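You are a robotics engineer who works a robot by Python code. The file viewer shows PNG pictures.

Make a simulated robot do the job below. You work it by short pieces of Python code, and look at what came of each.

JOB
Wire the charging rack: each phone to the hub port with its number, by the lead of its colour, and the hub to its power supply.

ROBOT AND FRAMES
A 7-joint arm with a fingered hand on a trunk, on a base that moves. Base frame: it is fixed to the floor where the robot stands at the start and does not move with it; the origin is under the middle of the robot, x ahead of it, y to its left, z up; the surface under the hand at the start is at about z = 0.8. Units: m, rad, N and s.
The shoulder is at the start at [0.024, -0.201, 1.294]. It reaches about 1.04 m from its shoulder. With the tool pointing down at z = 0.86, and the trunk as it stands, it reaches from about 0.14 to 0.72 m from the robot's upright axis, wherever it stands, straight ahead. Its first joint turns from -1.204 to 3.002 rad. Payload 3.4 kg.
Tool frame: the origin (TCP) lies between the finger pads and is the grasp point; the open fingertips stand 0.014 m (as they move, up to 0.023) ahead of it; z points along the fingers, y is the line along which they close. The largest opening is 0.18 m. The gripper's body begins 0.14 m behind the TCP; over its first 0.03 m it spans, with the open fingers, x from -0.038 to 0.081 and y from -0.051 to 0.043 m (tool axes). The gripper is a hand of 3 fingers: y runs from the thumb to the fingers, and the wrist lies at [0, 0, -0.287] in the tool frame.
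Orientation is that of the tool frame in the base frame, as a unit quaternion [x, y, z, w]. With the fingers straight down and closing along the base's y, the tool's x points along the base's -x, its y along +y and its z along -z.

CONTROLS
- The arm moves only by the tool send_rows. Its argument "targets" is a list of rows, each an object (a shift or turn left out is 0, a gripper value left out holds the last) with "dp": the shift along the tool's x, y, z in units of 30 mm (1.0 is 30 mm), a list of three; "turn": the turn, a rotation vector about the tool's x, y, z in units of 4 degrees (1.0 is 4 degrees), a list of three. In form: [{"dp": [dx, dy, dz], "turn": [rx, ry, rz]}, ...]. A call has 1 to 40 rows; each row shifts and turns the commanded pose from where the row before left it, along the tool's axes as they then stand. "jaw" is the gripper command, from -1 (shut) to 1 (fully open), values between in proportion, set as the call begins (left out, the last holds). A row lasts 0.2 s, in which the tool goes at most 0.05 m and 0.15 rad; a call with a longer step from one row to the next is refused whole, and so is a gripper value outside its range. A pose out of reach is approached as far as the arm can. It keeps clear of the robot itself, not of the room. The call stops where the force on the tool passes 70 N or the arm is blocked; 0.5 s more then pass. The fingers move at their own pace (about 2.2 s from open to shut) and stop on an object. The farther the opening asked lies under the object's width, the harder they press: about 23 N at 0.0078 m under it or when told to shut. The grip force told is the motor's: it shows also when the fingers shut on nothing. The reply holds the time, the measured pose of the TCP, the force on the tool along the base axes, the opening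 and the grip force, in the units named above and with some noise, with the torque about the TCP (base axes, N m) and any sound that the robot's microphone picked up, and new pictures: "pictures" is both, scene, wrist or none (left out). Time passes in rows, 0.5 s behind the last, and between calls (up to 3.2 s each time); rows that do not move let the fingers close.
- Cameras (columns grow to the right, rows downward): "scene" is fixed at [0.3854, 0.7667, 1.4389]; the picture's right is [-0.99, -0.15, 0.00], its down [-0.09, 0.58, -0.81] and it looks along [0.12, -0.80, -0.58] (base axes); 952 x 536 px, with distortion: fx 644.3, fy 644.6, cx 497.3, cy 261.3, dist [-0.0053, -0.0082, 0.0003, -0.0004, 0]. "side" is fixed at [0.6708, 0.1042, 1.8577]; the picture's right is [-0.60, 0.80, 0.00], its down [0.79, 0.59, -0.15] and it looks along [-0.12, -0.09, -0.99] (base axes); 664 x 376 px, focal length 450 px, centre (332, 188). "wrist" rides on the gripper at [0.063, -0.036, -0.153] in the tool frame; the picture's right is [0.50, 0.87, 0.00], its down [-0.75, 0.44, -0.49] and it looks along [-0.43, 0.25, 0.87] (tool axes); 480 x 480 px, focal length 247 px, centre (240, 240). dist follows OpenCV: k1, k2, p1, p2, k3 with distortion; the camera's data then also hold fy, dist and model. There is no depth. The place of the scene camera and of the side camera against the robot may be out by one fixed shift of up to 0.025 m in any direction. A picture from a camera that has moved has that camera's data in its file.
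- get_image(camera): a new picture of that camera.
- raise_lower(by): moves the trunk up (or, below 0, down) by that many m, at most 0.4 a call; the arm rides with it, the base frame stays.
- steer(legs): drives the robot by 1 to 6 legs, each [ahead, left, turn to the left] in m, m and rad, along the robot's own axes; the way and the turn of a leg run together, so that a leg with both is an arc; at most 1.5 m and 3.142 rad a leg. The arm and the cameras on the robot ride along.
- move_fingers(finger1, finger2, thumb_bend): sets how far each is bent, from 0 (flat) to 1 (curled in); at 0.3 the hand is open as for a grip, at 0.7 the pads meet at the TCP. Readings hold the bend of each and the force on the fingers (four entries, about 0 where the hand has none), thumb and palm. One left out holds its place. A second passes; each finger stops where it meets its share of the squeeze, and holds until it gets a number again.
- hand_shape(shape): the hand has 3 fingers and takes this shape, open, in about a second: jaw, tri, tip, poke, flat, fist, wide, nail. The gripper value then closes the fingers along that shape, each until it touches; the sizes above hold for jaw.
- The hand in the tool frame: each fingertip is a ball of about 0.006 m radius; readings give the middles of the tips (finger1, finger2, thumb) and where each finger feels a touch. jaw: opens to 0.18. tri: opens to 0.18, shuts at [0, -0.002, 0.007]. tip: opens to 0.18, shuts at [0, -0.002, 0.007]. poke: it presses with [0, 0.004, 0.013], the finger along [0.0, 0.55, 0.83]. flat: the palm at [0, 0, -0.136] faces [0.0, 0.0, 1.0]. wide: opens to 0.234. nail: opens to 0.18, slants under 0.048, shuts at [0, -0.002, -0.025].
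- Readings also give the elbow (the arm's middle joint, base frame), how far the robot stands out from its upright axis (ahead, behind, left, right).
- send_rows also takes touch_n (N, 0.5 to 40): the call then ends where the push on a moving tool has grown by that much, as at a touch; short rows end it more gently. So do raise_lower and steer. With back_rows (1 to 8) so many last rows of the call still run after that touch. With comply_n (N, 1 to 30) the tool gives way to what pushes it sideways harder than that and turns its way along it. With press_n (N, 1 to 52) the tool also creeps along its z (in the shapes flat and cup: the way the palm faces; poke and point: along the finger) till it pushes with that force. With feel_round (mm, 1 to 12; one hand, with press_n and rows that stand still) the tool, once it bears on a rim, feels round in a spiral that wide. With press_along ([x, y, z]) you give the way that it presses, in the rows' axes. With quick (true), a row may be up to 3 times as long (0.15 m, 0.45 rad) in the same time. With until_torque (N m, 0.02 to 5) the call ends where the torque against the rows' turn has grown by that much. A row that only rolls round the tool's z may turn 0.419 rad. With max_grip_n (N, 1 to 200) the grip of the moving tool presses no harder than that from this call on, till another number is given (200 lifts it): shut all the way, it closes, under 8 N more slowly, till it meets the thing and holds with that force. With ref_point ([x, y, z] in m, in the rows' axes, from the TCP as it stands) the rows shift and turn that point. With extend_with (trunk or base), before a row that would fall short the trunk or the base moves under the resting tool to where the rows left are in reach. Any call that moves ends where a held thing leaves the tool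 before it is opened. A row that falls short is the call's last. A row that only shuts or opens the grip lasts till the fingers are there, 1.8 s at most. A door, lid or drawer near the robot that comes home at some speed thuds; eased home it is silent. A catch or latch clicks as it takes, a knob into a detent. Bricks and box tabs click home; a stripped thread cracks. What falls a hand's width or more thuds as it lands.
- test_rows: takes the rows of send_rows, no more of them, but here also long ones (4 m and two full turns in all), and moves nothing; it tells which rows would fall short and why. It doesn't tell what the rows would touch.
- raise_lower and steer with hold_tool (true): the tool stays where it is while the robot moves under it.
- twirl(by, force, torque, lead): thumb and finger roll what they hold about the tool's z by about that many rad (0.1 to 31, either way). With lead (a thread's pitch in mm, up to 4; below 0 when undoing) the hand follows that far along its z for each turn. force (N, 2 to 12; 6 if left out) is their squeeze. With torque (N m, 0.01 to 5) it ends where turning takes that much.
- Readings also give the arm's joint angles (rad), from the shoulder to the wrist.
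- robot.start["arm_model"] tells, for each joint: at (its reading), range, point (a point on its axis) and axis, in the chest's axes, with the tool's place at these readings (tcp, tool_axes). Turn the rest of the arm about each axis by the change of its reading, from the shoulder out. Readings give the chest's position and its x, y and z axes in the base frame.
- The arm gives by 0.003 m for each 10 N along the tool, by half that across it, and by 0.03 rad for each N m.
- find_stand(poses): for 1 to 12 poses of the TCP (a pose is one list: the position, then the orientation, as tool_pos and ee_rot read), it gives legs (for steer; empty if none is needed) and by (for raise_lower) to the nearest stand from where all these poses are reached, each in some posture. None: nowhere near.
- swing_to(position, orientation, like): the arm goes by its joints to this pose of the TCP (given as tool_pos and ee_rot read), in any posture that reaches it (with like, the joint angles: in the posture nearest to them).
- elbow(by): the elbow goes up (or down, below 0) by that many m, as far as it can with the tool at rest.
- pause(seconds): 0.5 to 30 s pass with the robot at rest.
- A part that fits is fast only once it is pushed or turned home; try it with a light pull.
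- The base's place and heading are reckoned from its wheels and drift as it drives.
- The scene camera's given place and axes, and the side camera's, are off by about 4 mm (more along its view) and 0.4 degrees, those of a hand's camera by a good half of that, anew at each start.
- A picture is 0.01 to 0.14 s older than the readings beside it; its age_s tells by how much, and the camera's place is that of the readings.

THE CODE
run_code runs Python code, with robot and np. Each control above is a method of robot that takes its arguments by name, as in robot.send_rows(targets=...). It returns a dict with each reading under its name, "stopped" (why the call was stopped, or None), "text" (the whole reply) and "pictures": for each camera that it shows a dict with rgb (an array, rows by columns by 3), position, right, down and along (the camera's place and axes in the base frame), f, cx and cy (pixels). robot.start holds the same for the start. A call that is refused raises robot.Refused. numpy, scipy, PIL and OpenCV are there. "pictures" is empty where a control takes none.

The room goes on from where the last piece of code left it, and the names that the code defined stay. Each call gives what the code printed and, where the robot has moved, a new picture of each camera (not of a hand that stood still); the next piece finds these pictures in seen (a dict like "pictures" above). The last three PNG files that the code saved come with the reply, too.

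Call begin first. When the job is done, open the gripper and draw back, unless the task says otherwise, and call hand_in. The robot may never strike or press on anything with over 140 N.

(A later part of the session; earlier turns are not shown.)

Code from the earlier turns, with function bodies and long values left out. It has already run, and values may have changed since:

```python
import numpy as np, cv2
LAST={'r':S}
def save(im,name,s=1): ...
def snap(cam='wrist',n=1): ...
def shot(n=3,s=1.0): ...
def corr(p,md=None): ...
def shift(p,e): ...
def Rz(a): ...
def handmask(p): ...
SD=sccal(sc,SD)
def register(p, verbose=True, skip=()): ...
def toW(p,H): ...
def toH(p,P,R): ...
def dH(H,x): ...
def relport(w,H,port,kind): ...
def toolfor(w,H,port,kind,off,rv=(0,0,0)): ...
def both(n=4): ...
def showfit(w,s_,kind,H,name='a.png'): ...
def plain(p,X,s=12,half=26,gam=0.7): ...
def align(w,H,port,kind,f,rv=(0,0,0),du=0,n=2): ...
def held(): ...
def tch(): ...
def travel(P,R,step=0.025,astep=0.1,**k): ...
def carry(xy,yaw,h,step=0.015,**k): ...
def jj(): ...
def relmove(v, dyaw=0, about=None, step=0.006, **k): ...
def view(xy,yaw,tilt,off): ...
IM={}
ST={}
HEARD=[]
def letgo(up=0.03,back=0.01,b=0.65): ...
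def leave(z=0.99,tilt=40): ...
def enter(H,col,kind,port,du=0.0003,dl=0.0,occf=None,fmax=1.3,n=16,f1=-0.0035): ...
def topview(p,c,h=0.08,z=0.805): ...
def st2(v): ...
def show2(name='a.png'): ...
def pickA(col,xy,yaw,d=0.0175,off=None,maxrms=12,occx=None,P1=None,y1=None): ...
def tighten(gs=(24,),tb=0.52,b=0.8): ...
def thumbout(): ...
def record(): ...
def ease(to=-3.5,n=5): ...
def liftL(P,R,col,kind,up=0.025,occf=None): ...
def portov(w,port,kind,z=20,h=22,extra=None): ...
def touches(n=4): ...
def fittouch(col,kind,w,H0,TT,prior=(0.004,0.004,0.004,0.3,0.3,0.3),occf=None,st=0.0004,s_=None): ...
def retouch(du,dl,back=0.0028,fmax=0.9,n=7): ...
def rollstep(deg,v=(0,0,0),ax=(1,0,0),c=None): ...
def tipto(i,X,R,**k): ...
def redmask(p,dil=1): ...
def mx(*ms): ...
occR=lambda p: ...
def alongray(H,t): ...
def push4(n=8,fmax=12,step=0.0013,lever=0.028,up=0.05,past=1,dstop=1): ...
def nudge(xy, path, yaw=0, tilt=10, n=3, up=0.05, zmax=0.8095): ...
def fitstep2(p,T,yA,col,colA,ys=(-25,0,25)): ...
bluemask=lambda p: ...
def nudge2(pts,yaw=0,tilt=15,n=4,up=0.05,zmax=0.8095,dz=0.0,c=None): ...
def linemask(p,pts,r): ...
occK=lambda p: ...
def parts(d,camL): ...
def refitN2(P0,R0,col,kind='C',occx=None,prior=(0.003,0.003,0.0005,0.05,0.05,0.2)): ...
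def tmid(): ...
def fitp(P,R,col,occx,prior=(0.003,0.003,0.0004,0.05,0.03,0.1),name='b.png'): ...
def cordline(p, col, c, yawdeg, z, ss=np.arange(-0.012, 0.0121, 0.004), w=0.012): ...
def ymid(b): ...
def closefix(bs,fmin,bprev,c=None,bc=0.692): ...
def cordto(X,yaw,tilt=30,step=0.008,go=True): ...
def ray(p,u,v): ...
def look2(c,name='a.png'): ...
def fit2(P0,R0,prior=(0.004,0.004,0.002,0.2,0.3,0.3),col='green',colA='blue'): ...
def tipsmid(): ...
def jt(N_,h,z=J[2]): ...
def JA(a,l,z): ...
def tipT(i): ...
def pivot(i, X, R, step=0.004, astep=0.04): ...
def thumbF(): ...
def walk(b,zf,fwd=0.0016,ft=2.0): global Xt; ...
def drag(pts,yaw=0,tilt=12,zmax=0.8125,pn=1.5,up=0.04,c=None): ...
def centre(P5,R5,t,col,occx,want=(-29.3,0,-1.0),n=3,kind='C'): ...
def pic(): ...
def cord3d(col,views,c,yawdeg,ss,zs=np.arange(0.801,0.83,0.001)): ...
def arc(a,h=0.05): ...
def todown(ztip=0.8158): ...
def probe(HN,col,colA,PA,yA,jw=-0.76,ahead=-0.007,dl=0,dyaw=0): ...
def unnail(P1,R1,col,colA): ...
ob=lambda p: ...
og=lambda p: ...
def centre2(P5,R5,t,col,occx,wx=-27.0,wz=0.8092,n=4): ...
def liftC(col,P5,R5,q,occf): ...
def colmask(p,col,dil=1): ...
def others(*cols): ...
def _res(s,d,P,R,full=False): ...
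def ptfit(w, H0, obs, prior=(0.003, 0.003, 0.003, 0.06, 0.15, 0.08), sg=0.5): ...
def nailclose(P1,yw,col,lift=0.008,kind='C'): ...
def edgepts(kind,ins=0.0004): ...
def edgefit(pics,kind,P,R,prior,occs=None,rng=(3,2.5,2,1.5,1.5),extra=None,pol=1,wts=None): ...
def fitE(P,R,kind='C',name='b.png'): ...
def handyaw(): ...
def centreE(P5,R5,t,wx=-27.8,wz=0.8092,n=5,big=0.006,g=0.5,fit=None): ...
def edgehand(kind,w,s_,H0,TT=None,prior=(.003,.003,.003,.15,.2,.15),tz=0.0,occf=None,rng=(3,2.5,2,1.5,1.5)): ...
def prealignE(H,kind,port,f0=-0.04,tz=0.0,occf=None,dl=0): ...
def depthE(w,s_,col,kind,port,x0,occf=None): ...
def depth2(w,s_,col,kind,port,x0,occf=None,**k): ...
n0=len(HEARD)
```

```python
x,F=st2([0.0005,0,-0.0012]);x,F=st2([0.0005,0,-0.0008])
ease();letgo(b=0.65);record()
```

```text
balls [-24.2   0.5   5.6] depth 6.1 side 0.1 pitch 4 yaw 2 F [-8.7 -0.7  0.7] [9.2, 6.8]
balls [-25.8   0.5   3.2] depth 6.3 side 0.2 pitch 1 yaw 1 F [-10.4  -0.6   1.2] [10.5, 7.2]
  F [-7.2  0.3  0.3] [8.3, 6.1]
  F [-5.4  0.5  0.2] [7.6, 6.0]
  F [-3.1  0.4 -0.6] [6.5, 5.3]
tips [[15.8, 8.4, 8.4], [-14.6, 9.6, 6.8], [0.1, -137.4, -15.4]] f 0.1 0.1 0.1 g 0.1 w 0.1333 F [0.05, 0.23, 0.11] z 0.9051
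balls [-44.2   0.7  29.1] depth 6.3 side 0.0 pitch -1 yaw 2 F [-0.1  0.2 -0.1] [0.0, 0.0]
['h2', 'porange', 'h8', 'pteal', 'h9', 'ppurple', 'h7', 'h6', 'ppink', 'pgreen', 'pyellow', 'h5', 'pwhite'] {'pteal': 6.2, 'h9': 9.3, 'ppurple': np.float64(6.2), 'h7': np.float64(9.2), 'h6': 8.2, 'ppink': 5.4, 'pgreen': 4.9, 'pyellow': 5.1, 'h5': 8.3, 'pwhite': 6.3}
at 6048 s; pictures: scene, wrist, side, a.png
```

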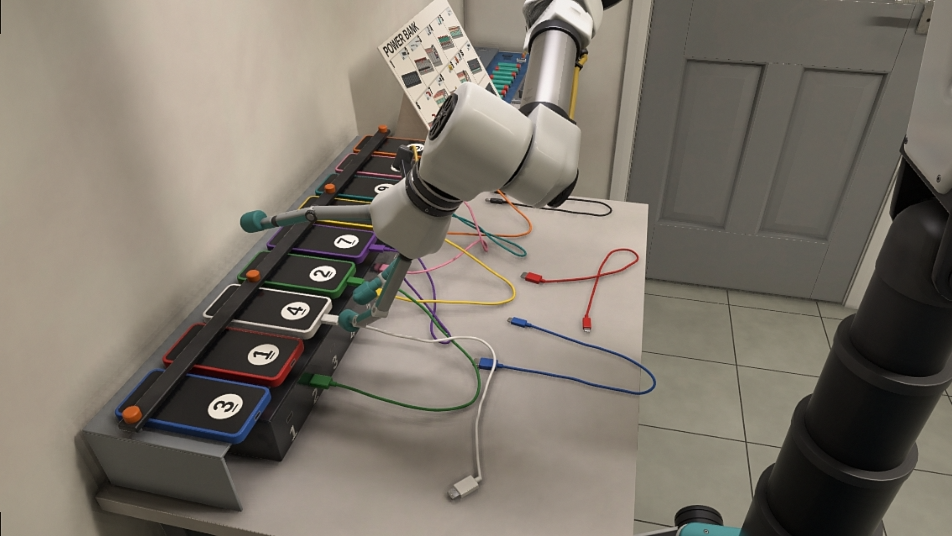

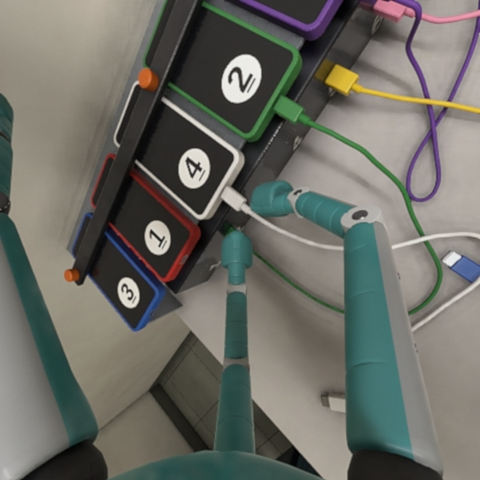

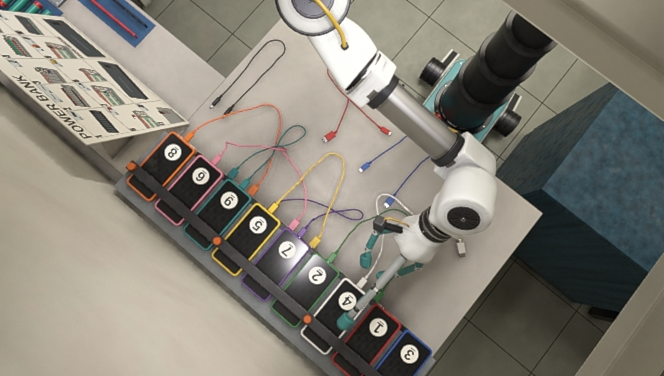

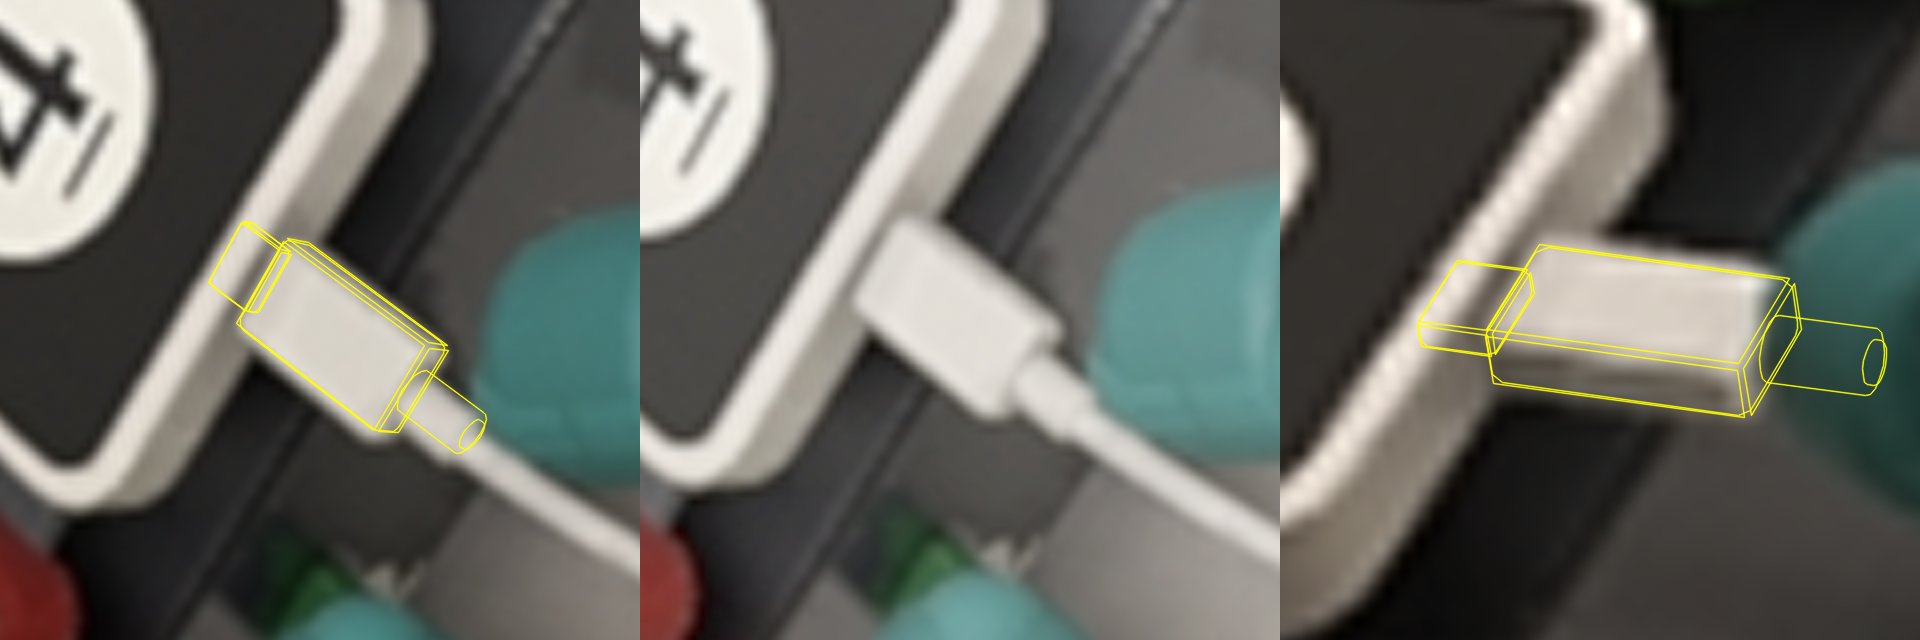

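```python
leave()
s_=shift(snap('scene',4),SD)
p=view([0.495,0.318],42,45,(-0.045,0.05,0.06));jj()
save(np.hstack([topview(p,[0.495,0.31],0.1,0.805),topview(s_,[0.50,0.2],0.32,0.802)]),'a.png')
```

```text
q [1.09, 0.3, -2.22, 1.99, -0.13, -1.1, -1.44] elbow [0.37, -0.14, 1.18]
at 6058 s; pictures: scene, wrist, side, a.png
```

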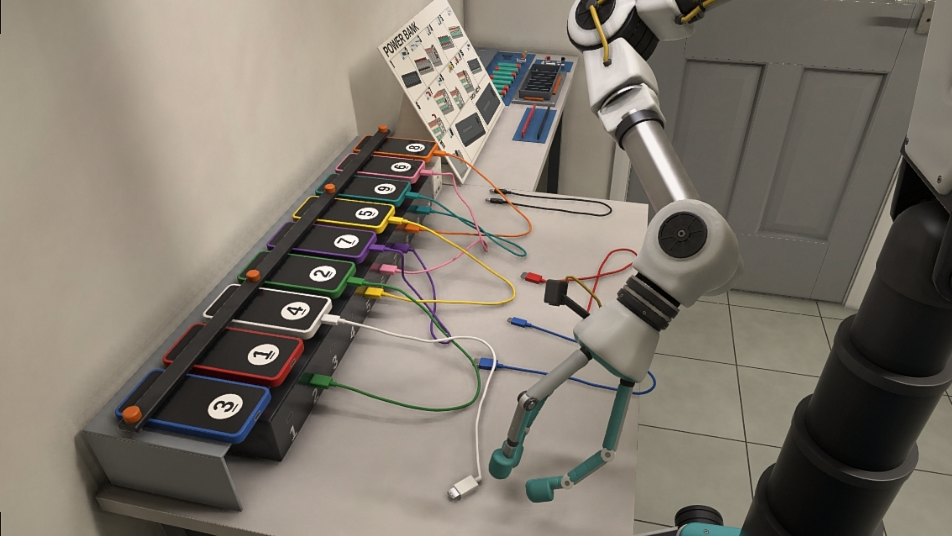

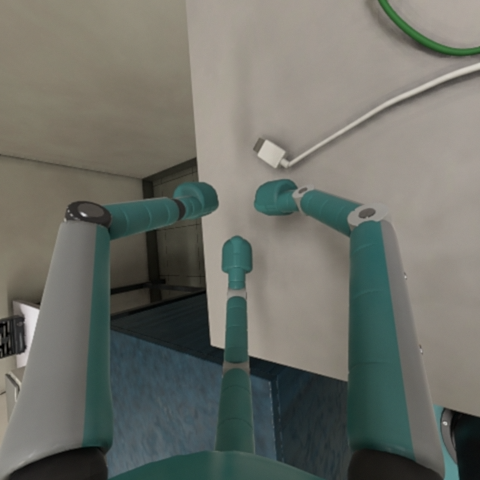

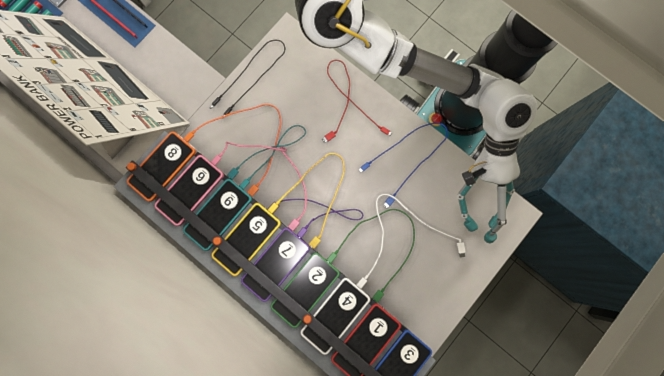

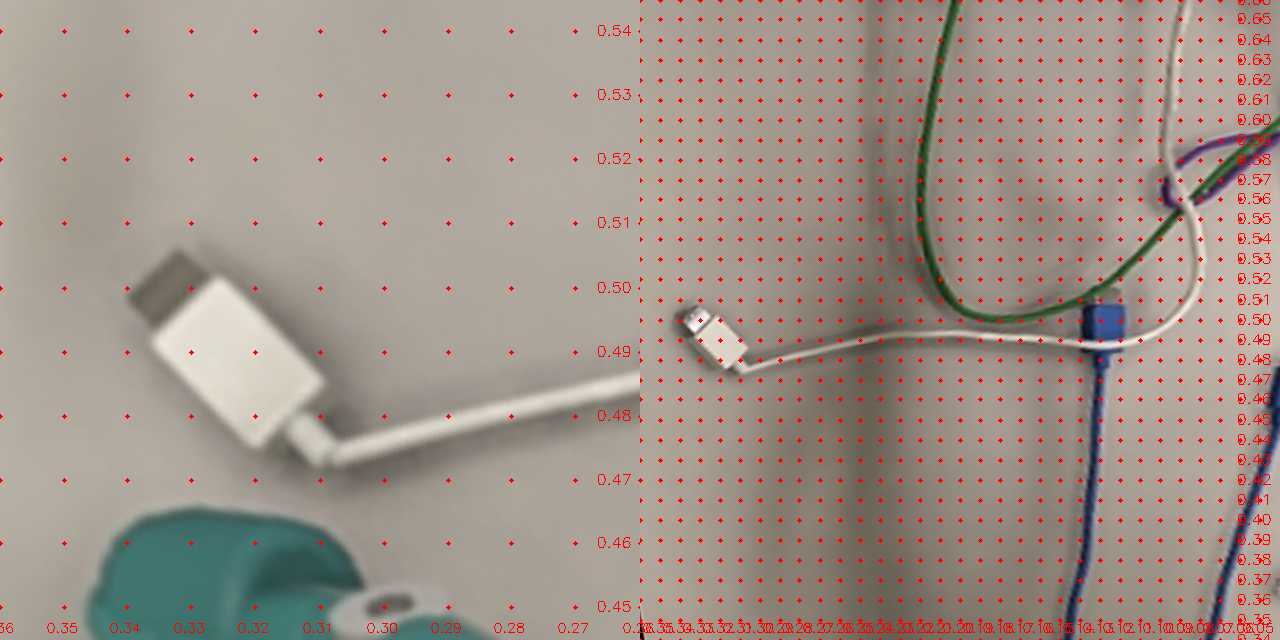

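```python
P1,R1=edgefit([p],'A',np.array([0.4955,0.3305,0.8032]),Rz(np.radians(45)),(0.004,0.004,0.0002,0.02,0.02,0.2),occs=[handmask(p)]);y1=R1.as_euler('ZYX')[0]
PY,yY=pickA('white',None,None,P1=P1,y1=y1,d=0.0185)
q=corr(shot(2,0.5));s_=shift(snap('scene',4),SD);c=P1-Rz(y1).apply([0.012,0,0]);save(np.hstack([IM['re'],plain(q,c,8,40),plain(s_,c,10,32)]),'c.png')
tighten();tch();q=corr(shot(2,0.5));H0=toH(q,P1+R1.apply([0.004,0,0.004]),R1)
relmove(np.array([0,0,0.025]),step=0.005);held()
w,s_=both();TT=touches(2);H=edgehand('A',w,s_,H0,TT,tz=0.003,rng=(4,3,2.5,2,1.5));showfit(w,s_,'A',H,'b.png')
```

```text
edgefit [0.4962 0.3303 0.8032] [44.5 -0.6  0.2] n [34] rms 0.75
refit white A [0.4962 0.3314] 43.9 rms 17.8
recheck [ 1.6 -0.   0. ] -0.6
down True [0.8072 0.807  0.8255]
seat F [-0.4 -0.1  1.3] tip z [0.8073 0.8071] [0.5, 0.5]
tips [[12.8, 5.8, 5.6], [-11.7, 5.7, 5.4], [-0.2, -44.5, 7.7]] f 3.3 3.2 0.0 g 3.5 w 0.0371 F [0.26, 0.01, 0.22] z 0.818
   touch [[8.1, 6.3, 5.8], [-7.8, 6.0, 6.5]] below centre [0.5 1. ] tip z [0.8099 0.8102]
tips [[12.2, 2.2, 4.5], [-12.7, 2.2, 6.0], [-0.1, -50.5, 7.0]] f 8.7 8.7 0.0 g 8.6 w 0.0396 F [-0.2, -0.26, -0.09] z 0.818
   touch [[7.9, 2.4, 5.0], [-8.2, 1.5, 4.9]] below centre [ 0.5 -1.2] tip z [0.8133 0.8122]
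no rack features
edgefit [0.4973 0.3332 0.834 ] [43.3 -2.5 -3.1] n [28, 26] rms 0.86
touch [[-17.4, -9.2, 3.3], [-17.3, 6.4, 3.9]]
at 6081 s; pictures: scene, wrist, side, c.png, b.png
```

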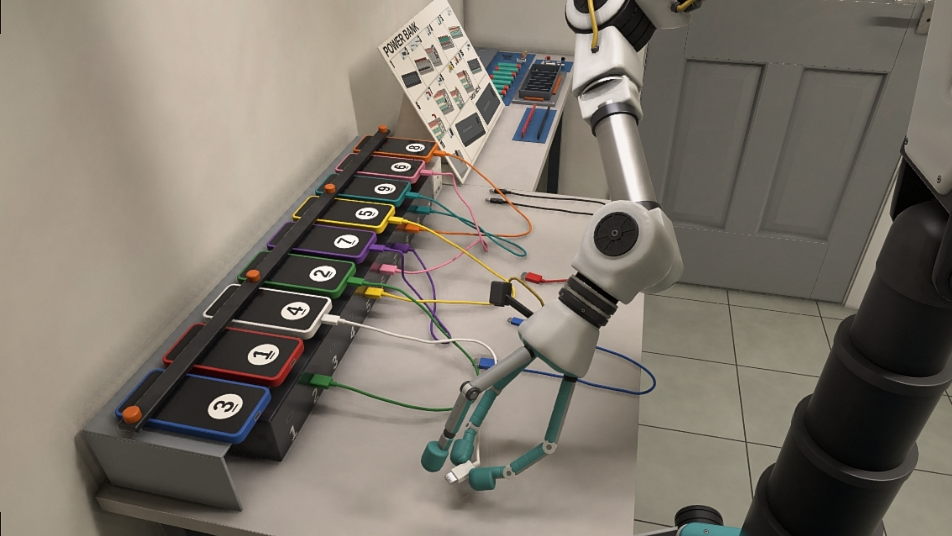

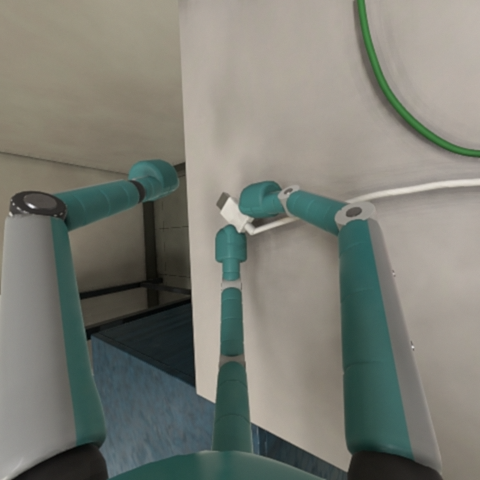

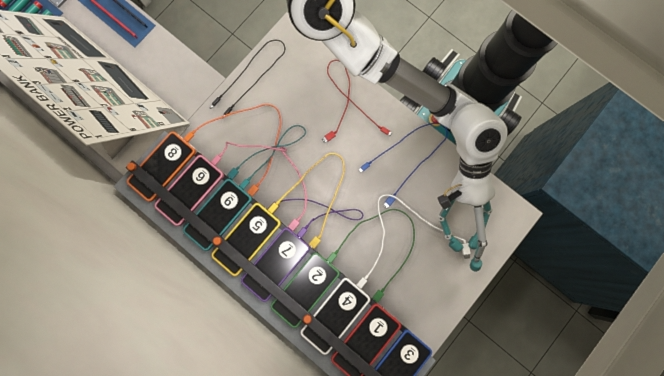

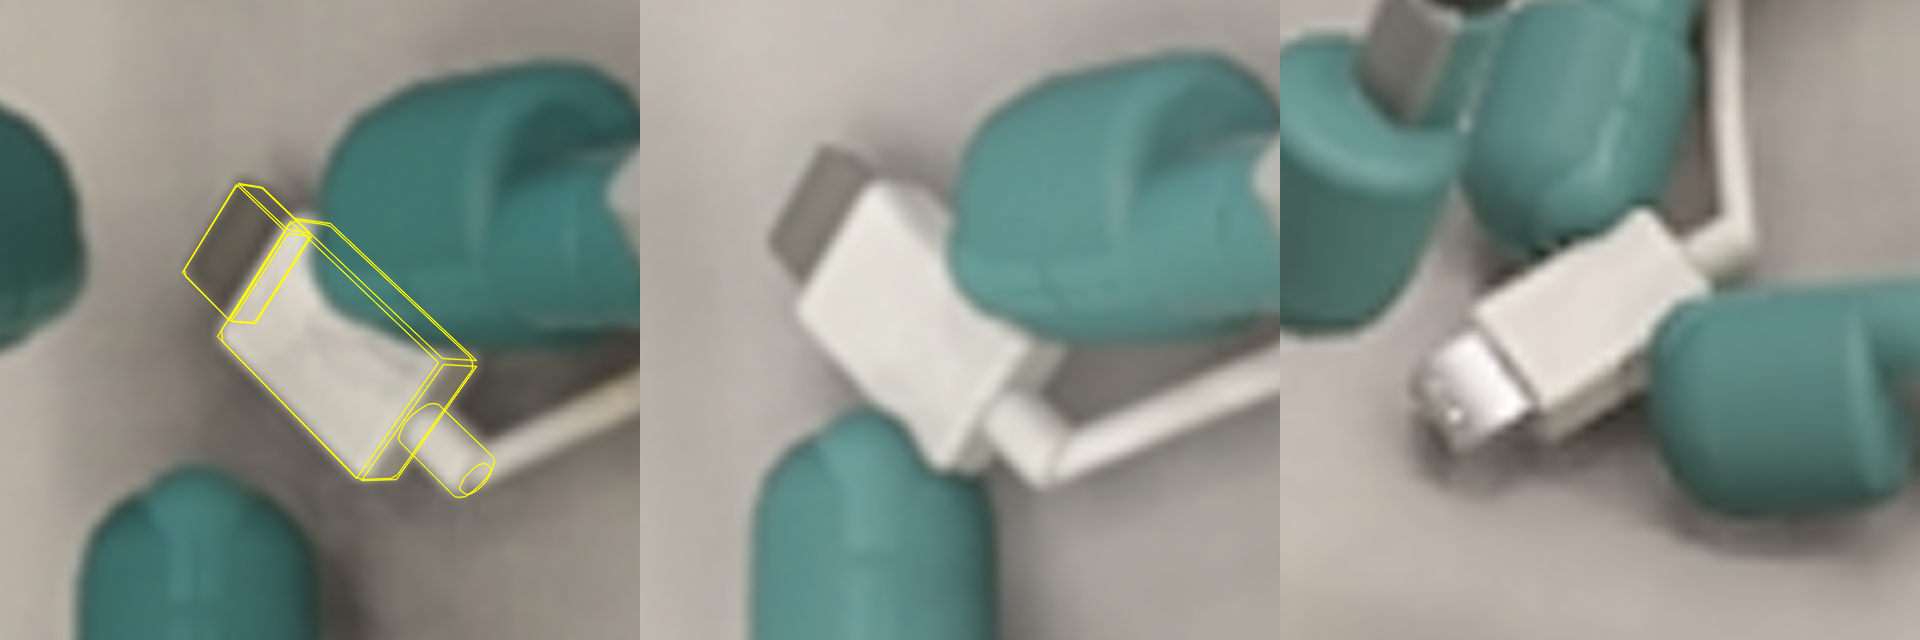

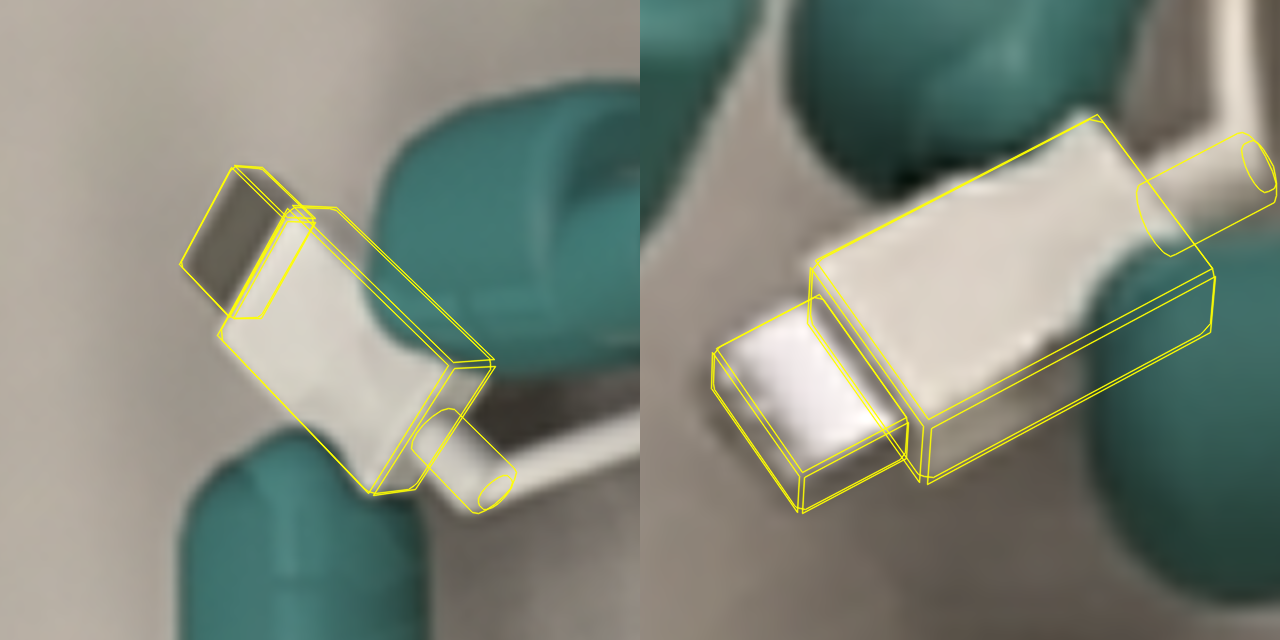

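```python
thumbout();ims=[]
for xy,yw,h in [([0.53,0.28],35,0.09),([0.55,0.19],20,0.13),([0.56,0.10],5,0.13)]:
    carry(xy,yw,h,step=0.008);ims.append(snap('scene',1)['rgb'][200:520,300:700])
tch();save(np.hstack(ims),'a.png')
```

```text
at [0.53 0.28] 35 0.09 F [-0.4, -0.7, 0.6] ff [8.7, 8.6]
at [0.55 0.19] 20 0.13 F [-0.2, -0.4, 0.0] ff [8.5, 8.6]
at [0.56 0.1 ] 5 0.13 F [0.4, -0.5, 0.0] ff [8.6, 8.6]
   touch [[7.7, 2.2, 5.2], [-8.1, 1.7, 5.3]] below centre [ 0.5 -0.9] tip z [0.9386 0.9374]
at 6095 s; pictures: scene, wrist, side, a.png
```

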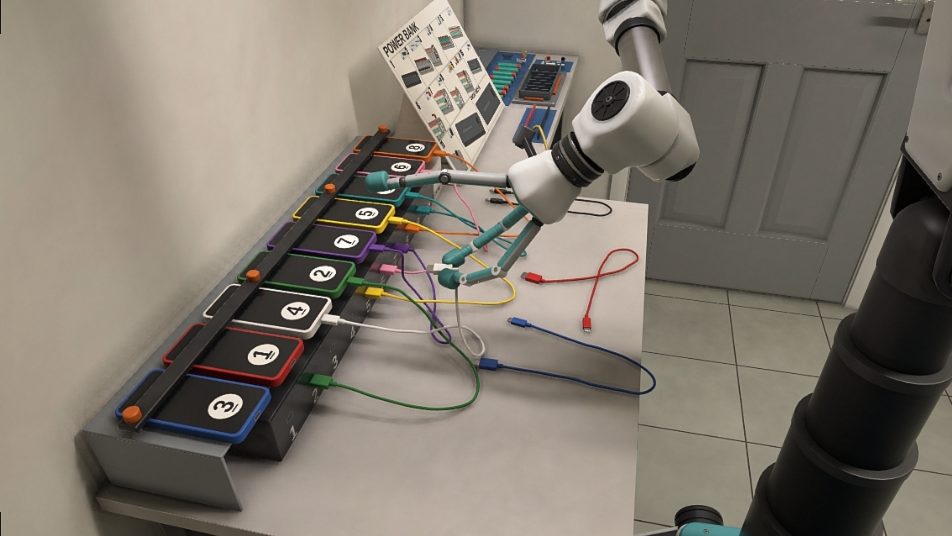

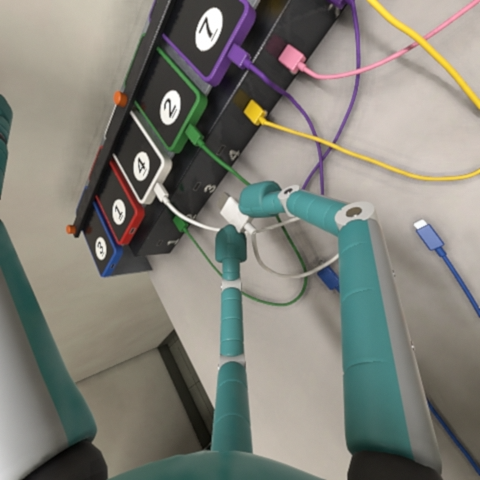

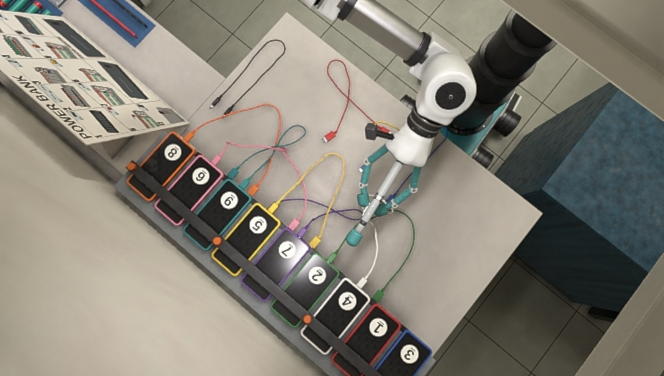

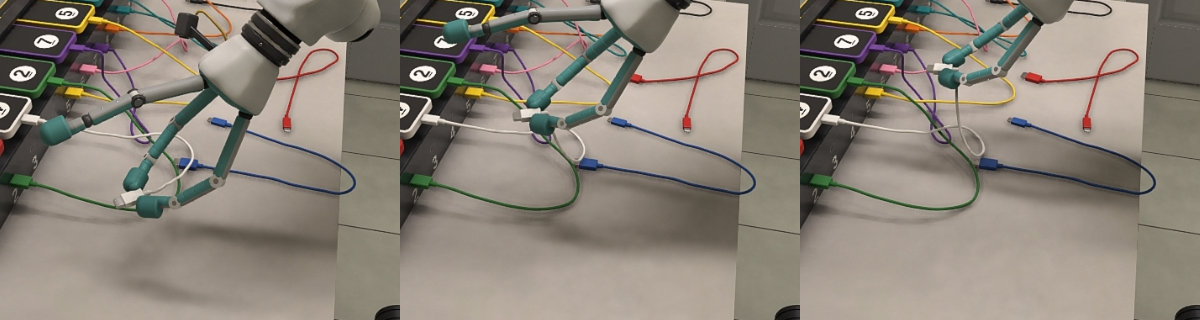

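```python
carry([0.575,0.07],-3,0.09,step=0.008)
w=corr(shot(1,0.5));travel(*toolfor(w,H,'h4','A',[-0.085,-0.04,0.004]),step=0.008,astep=0.05);held()
w,s_=both();TT=touches(2);H1=edgehand('A',w,s_,H,TT,prior=(0.002,0.002,0.002,0.06,0.1,0.06),tz=0.0035,occf=others('green','purple'));relport(w,H1,'h4','A');showfit(w,s_,'A',H1,'b.png')
```

```text
at [0.575 0.07 ] -3 0.09 F [-0.1, -0.4, -0.8] ff [8.7, 8.7]
reg ['h3', 'h4'] shift mm [0.4 0.8 0.6] res px 0.02
edgefit [0.5949 0.0758 0.8404] [-3.4  1.8  2.6] n [20, 15] rms 0.78
touch [[-17.2, -9.3, 4.5], [-17.1, 6.5, 5.0]]
nose to h4 (f,l,u) mm [-86.39 -38.4    1.19] roll,pitch,yaw [ 2.6  1.8 -0.2]
at 6101 s; pictures: scene, wrist, side, b.png
```

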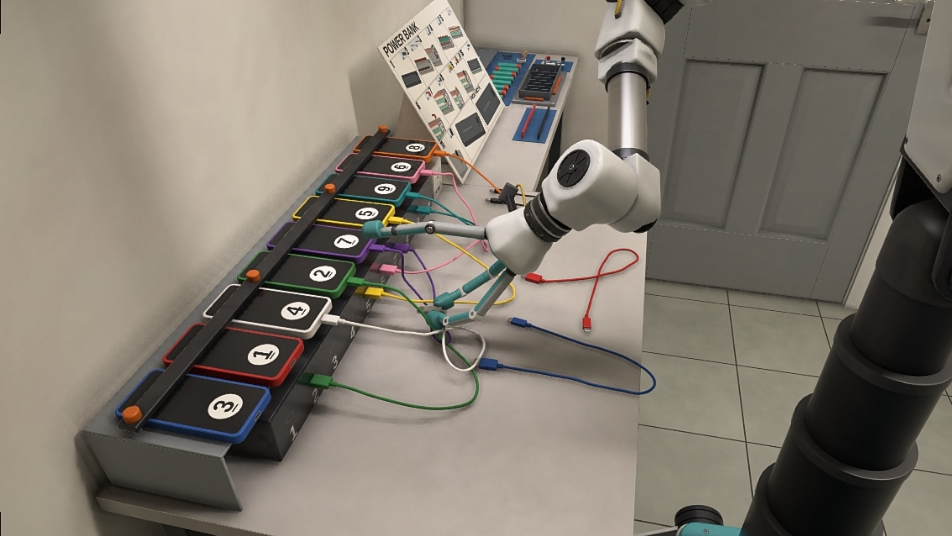

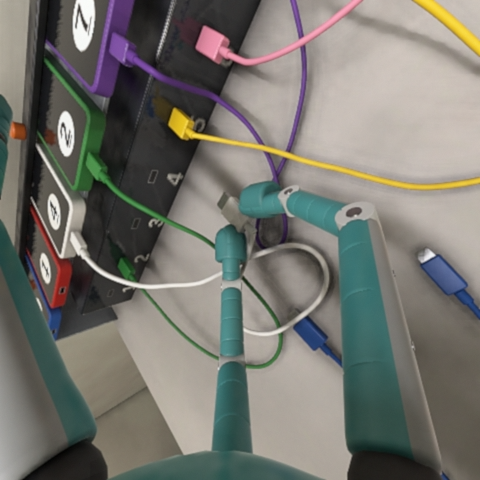

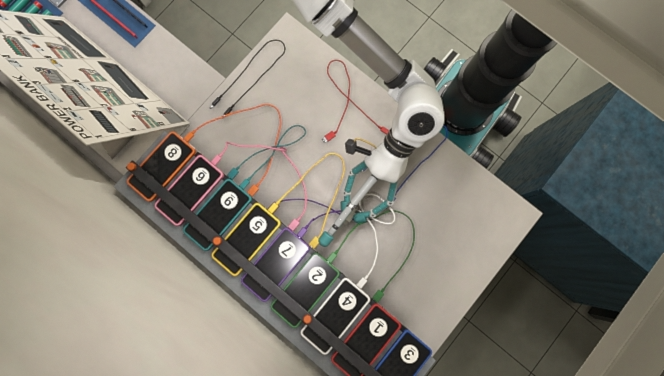

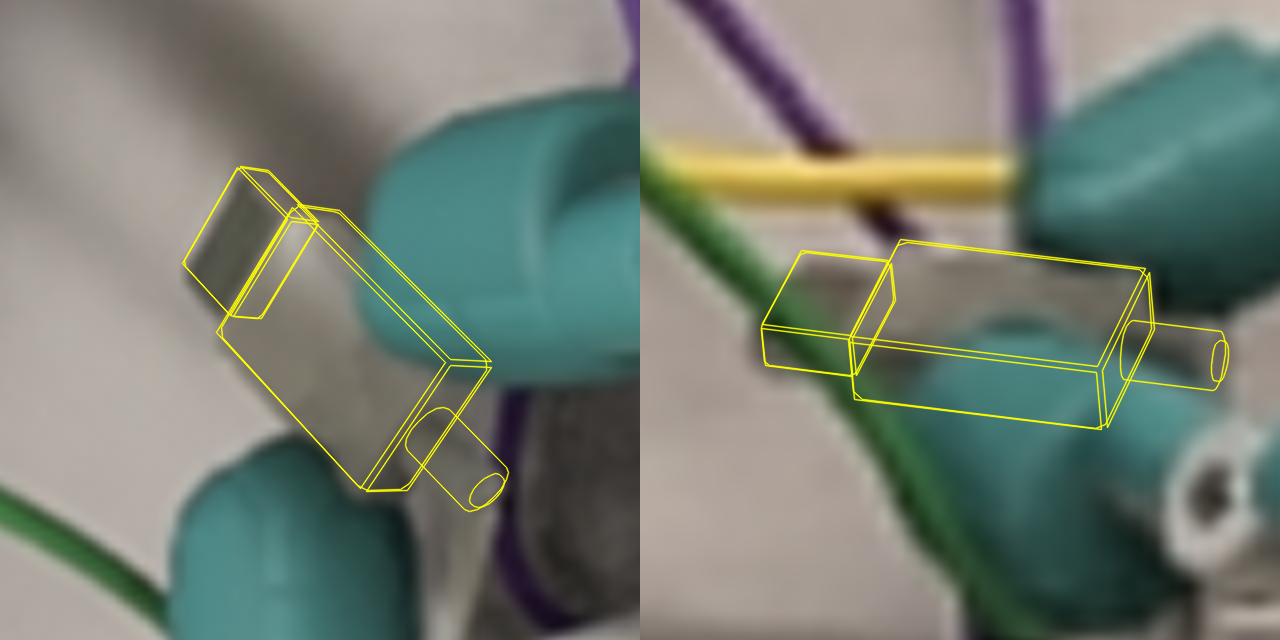

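```python
H=H1
travel(*toolfor(w,H,'h4','A',[-0.055,-0.022,0.002]),step=0.006,astep=0.05)
travel(*toolfor(w,H,'h4','A',[-0.028,-0.008,0.002]),step=0.005,astep=0.05);held();print(LAST['r']['force'])
w,s_=both(5);relport(w,H,'h4','A');showfit(w,s_,'A',H,'b.png')
P,R=toW(w,H);cW=P-R.apply([0.008,0,0]);save(np.hstack([plain(w,cW,16,20),plain(s_,cW,16,20)]),'a.png')
```

```text
[-0.8, 0.8, -0.4]
reg ['h3', 'h4', 'pred', 'Lwhite', 'Lgreen'] shift mm [ 0.3 -0.8 -0.1] res px 0.39
nose to h4 (f,l,u) mm [-27.77  -9.2    0.54] roll,pitch,yaw [-0.2  0.2 -0.2]
at 6105 s; pictures: scene, wrist, side, b.png, a.png
```

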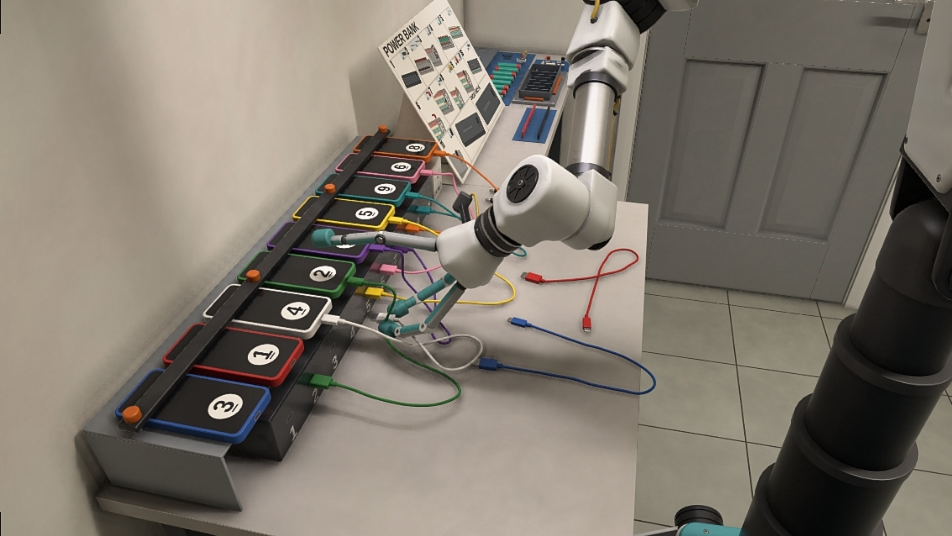

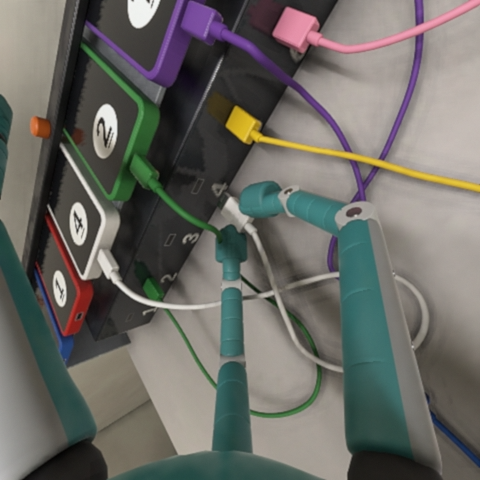

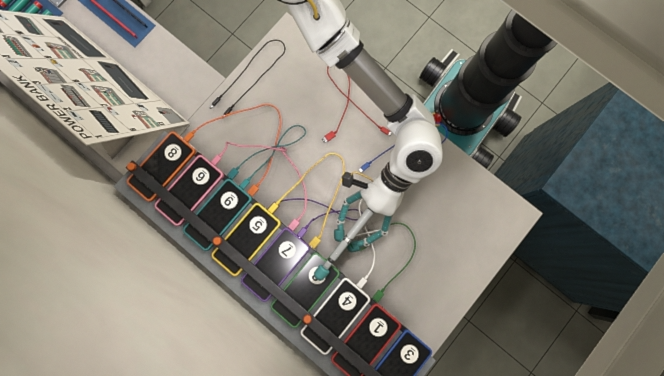

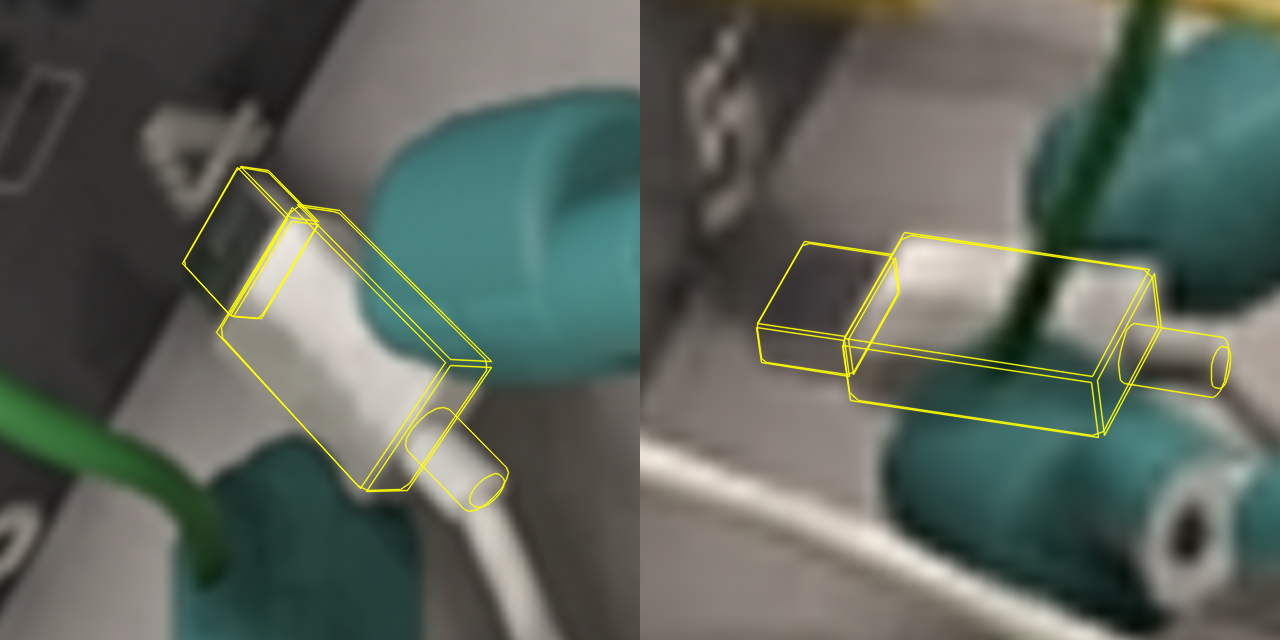

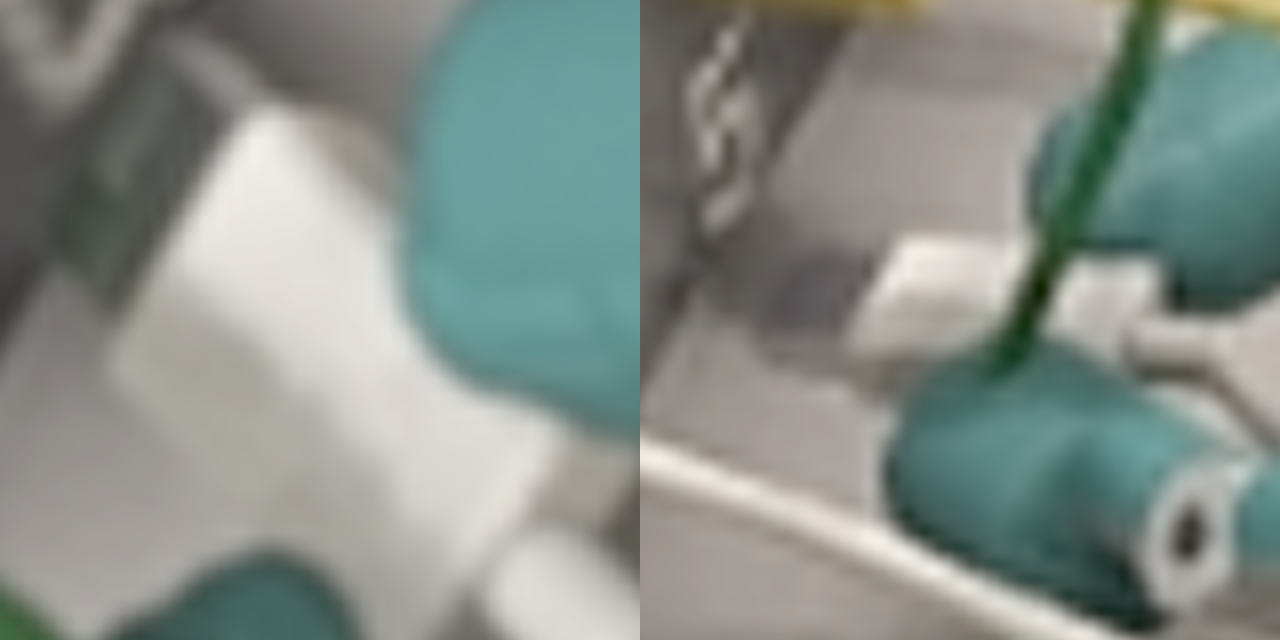

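```python
H=dH(H,np.r_[0,0,0,0,np.radians(1),0])
w=align(w,H,'h4','A',-0.012);held();print(LAST['r']['force'])
ow=others('green','purple')
r=enter(H,'white','A','h4',du=0.0005,dl=0,occf=ow)
s_=shift(snap('scene',4),SD);w=register(corr(shot(2,0.5)),False);showfit(w,s_,'A',H,'b.png')
```

```text
aligned [-11.5    0.43  -0.19]
[-0.2, -0.6, -0.4]
aligned [-3.66 -1.08  0.71]
   [-2.3 -0.5  0.8] [-0.2  0.1  0.1]
   [-0.9  0.6  1.5] [ 0.   0.3 -0.1]
   [-0.3  0.8  0.2] [-0.   0.2 -0.1]
   [-0.3 -0.4 -0.1] [-0.1  0.1  0. ]
   [ 1.  -0.1  0.9] [-1.2 -0.3  0.1]
   [ 1.  -0.1  0.8] [-1.7 -0.   0. ]
hand [ 1.  -0.1  0.8] depth 0.5 side 1.2 pitch -3 yaw -2 rms 25 F [-1.6 -0.1  0. ] ff [9.0, 8.9]
at 6124 s; pictures: scene, wrist, side, a.png, b.png
```

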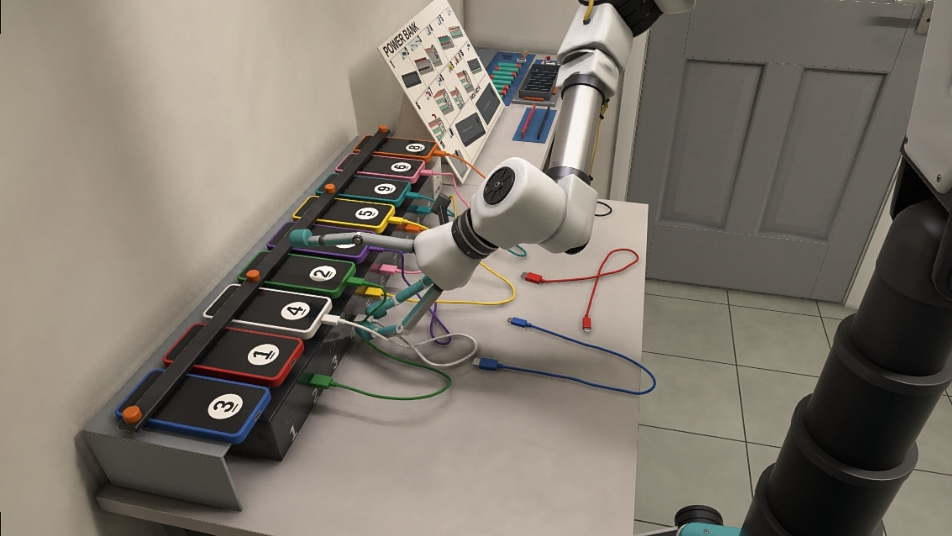

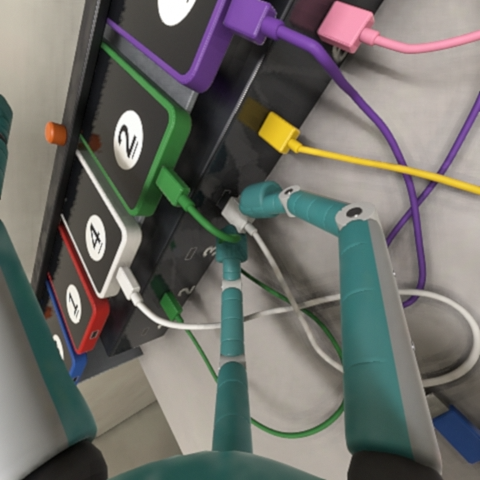

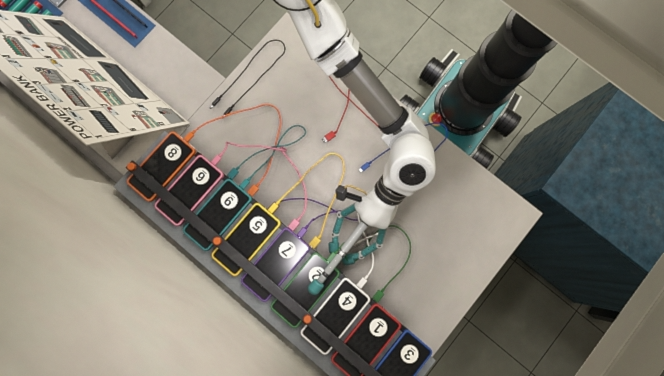

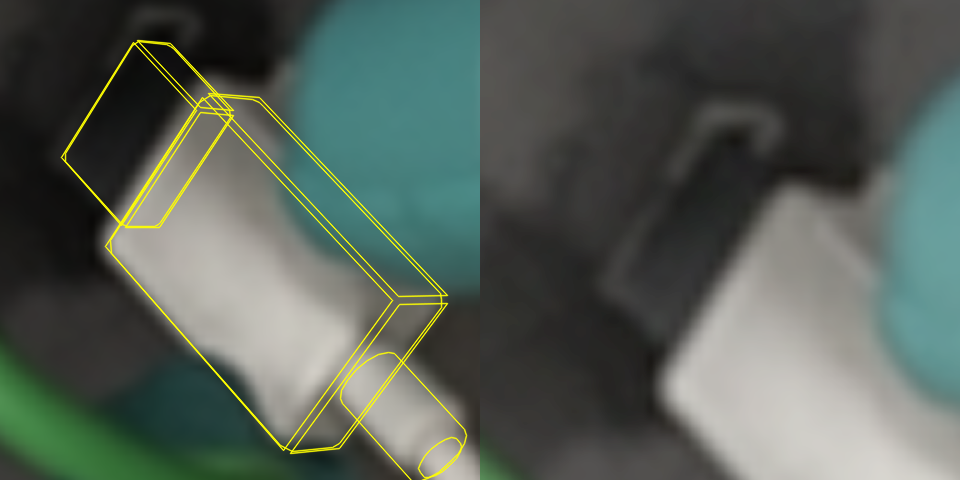

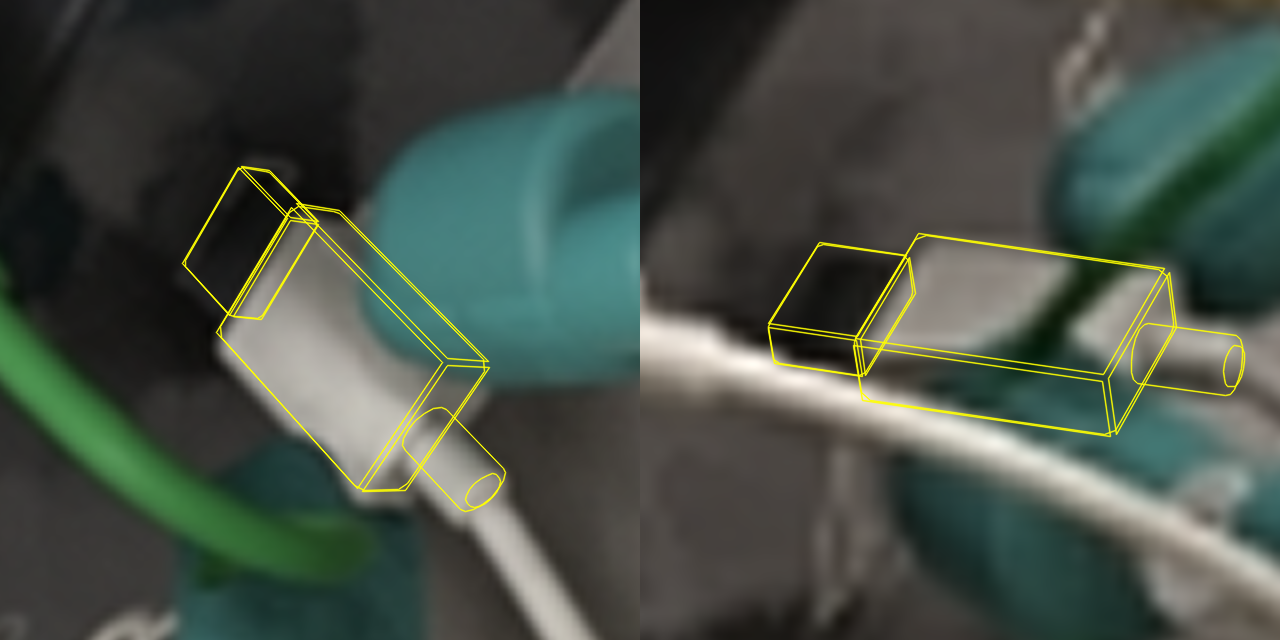

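```python
H=dH(H,np.r_[0,0.0008,-0.0003,0,0,0]);ST['H']=H;print([k for k in ST])
o0,x,F=retouch(0.0003,-0.0004,back=0.004,fmax=1.2,n=9)
```

```text
['H', 'Ht', 'col', 'kind', 'port', 'occf', 'F0', 'w', 'x', 'PR', 'pri', 'du', 'dl', 'n0', 's']
hand [-0.2  0.5 -0.7] depth -0.4 side 1.5 pitch -5 yaw -1 rms 24 F [-0.   0.4 -0.2] ff [8.8, 8.8]  
hand [-2.5 -0.1  0. ] depth -2.6 side 0.9 pitch -4 yaw -1 rms 22 F [ 0.   0.1 -0.3] ff [8.8, 8.8]  
hand [-0.5 -0.6  0.8] depth -3.1 side 0.1 pitch -2 yaw -1 rms 25 F [-0.4  0.4 -0. ] ff [8.8, 8.8]  
hand [-0.5 -0.5  0.7] depth -3.1 side 0.1 pitch -2 yaw -1 rms 24 F [-0.4  0.1  0. ] ff [8.7, 8.7]  
hand [ 0.1 -0.5  0.5] depth -3.1 side -0.2 pitch -1 yaw -2 rms 23 F [-0.6  0.2 -0.3] ff [8.8, 8.8]  
hand [ 0.6 -0.3  0.3] depth -3.0 side 0.1 pitch -1 yaw -1 rms 23 F [-0.8 -0.1  0.1] ff [8.8, 8.8]  
hand [ 1.  -0.3  0.3] depth -3.0 side 0.0 pitch -1 yaw -1 rms 23 F [-1.3  0.2  0.3] ff [9.0, 8.8]
at 6132 s; pictures: scene, wrist, side, a.png
```

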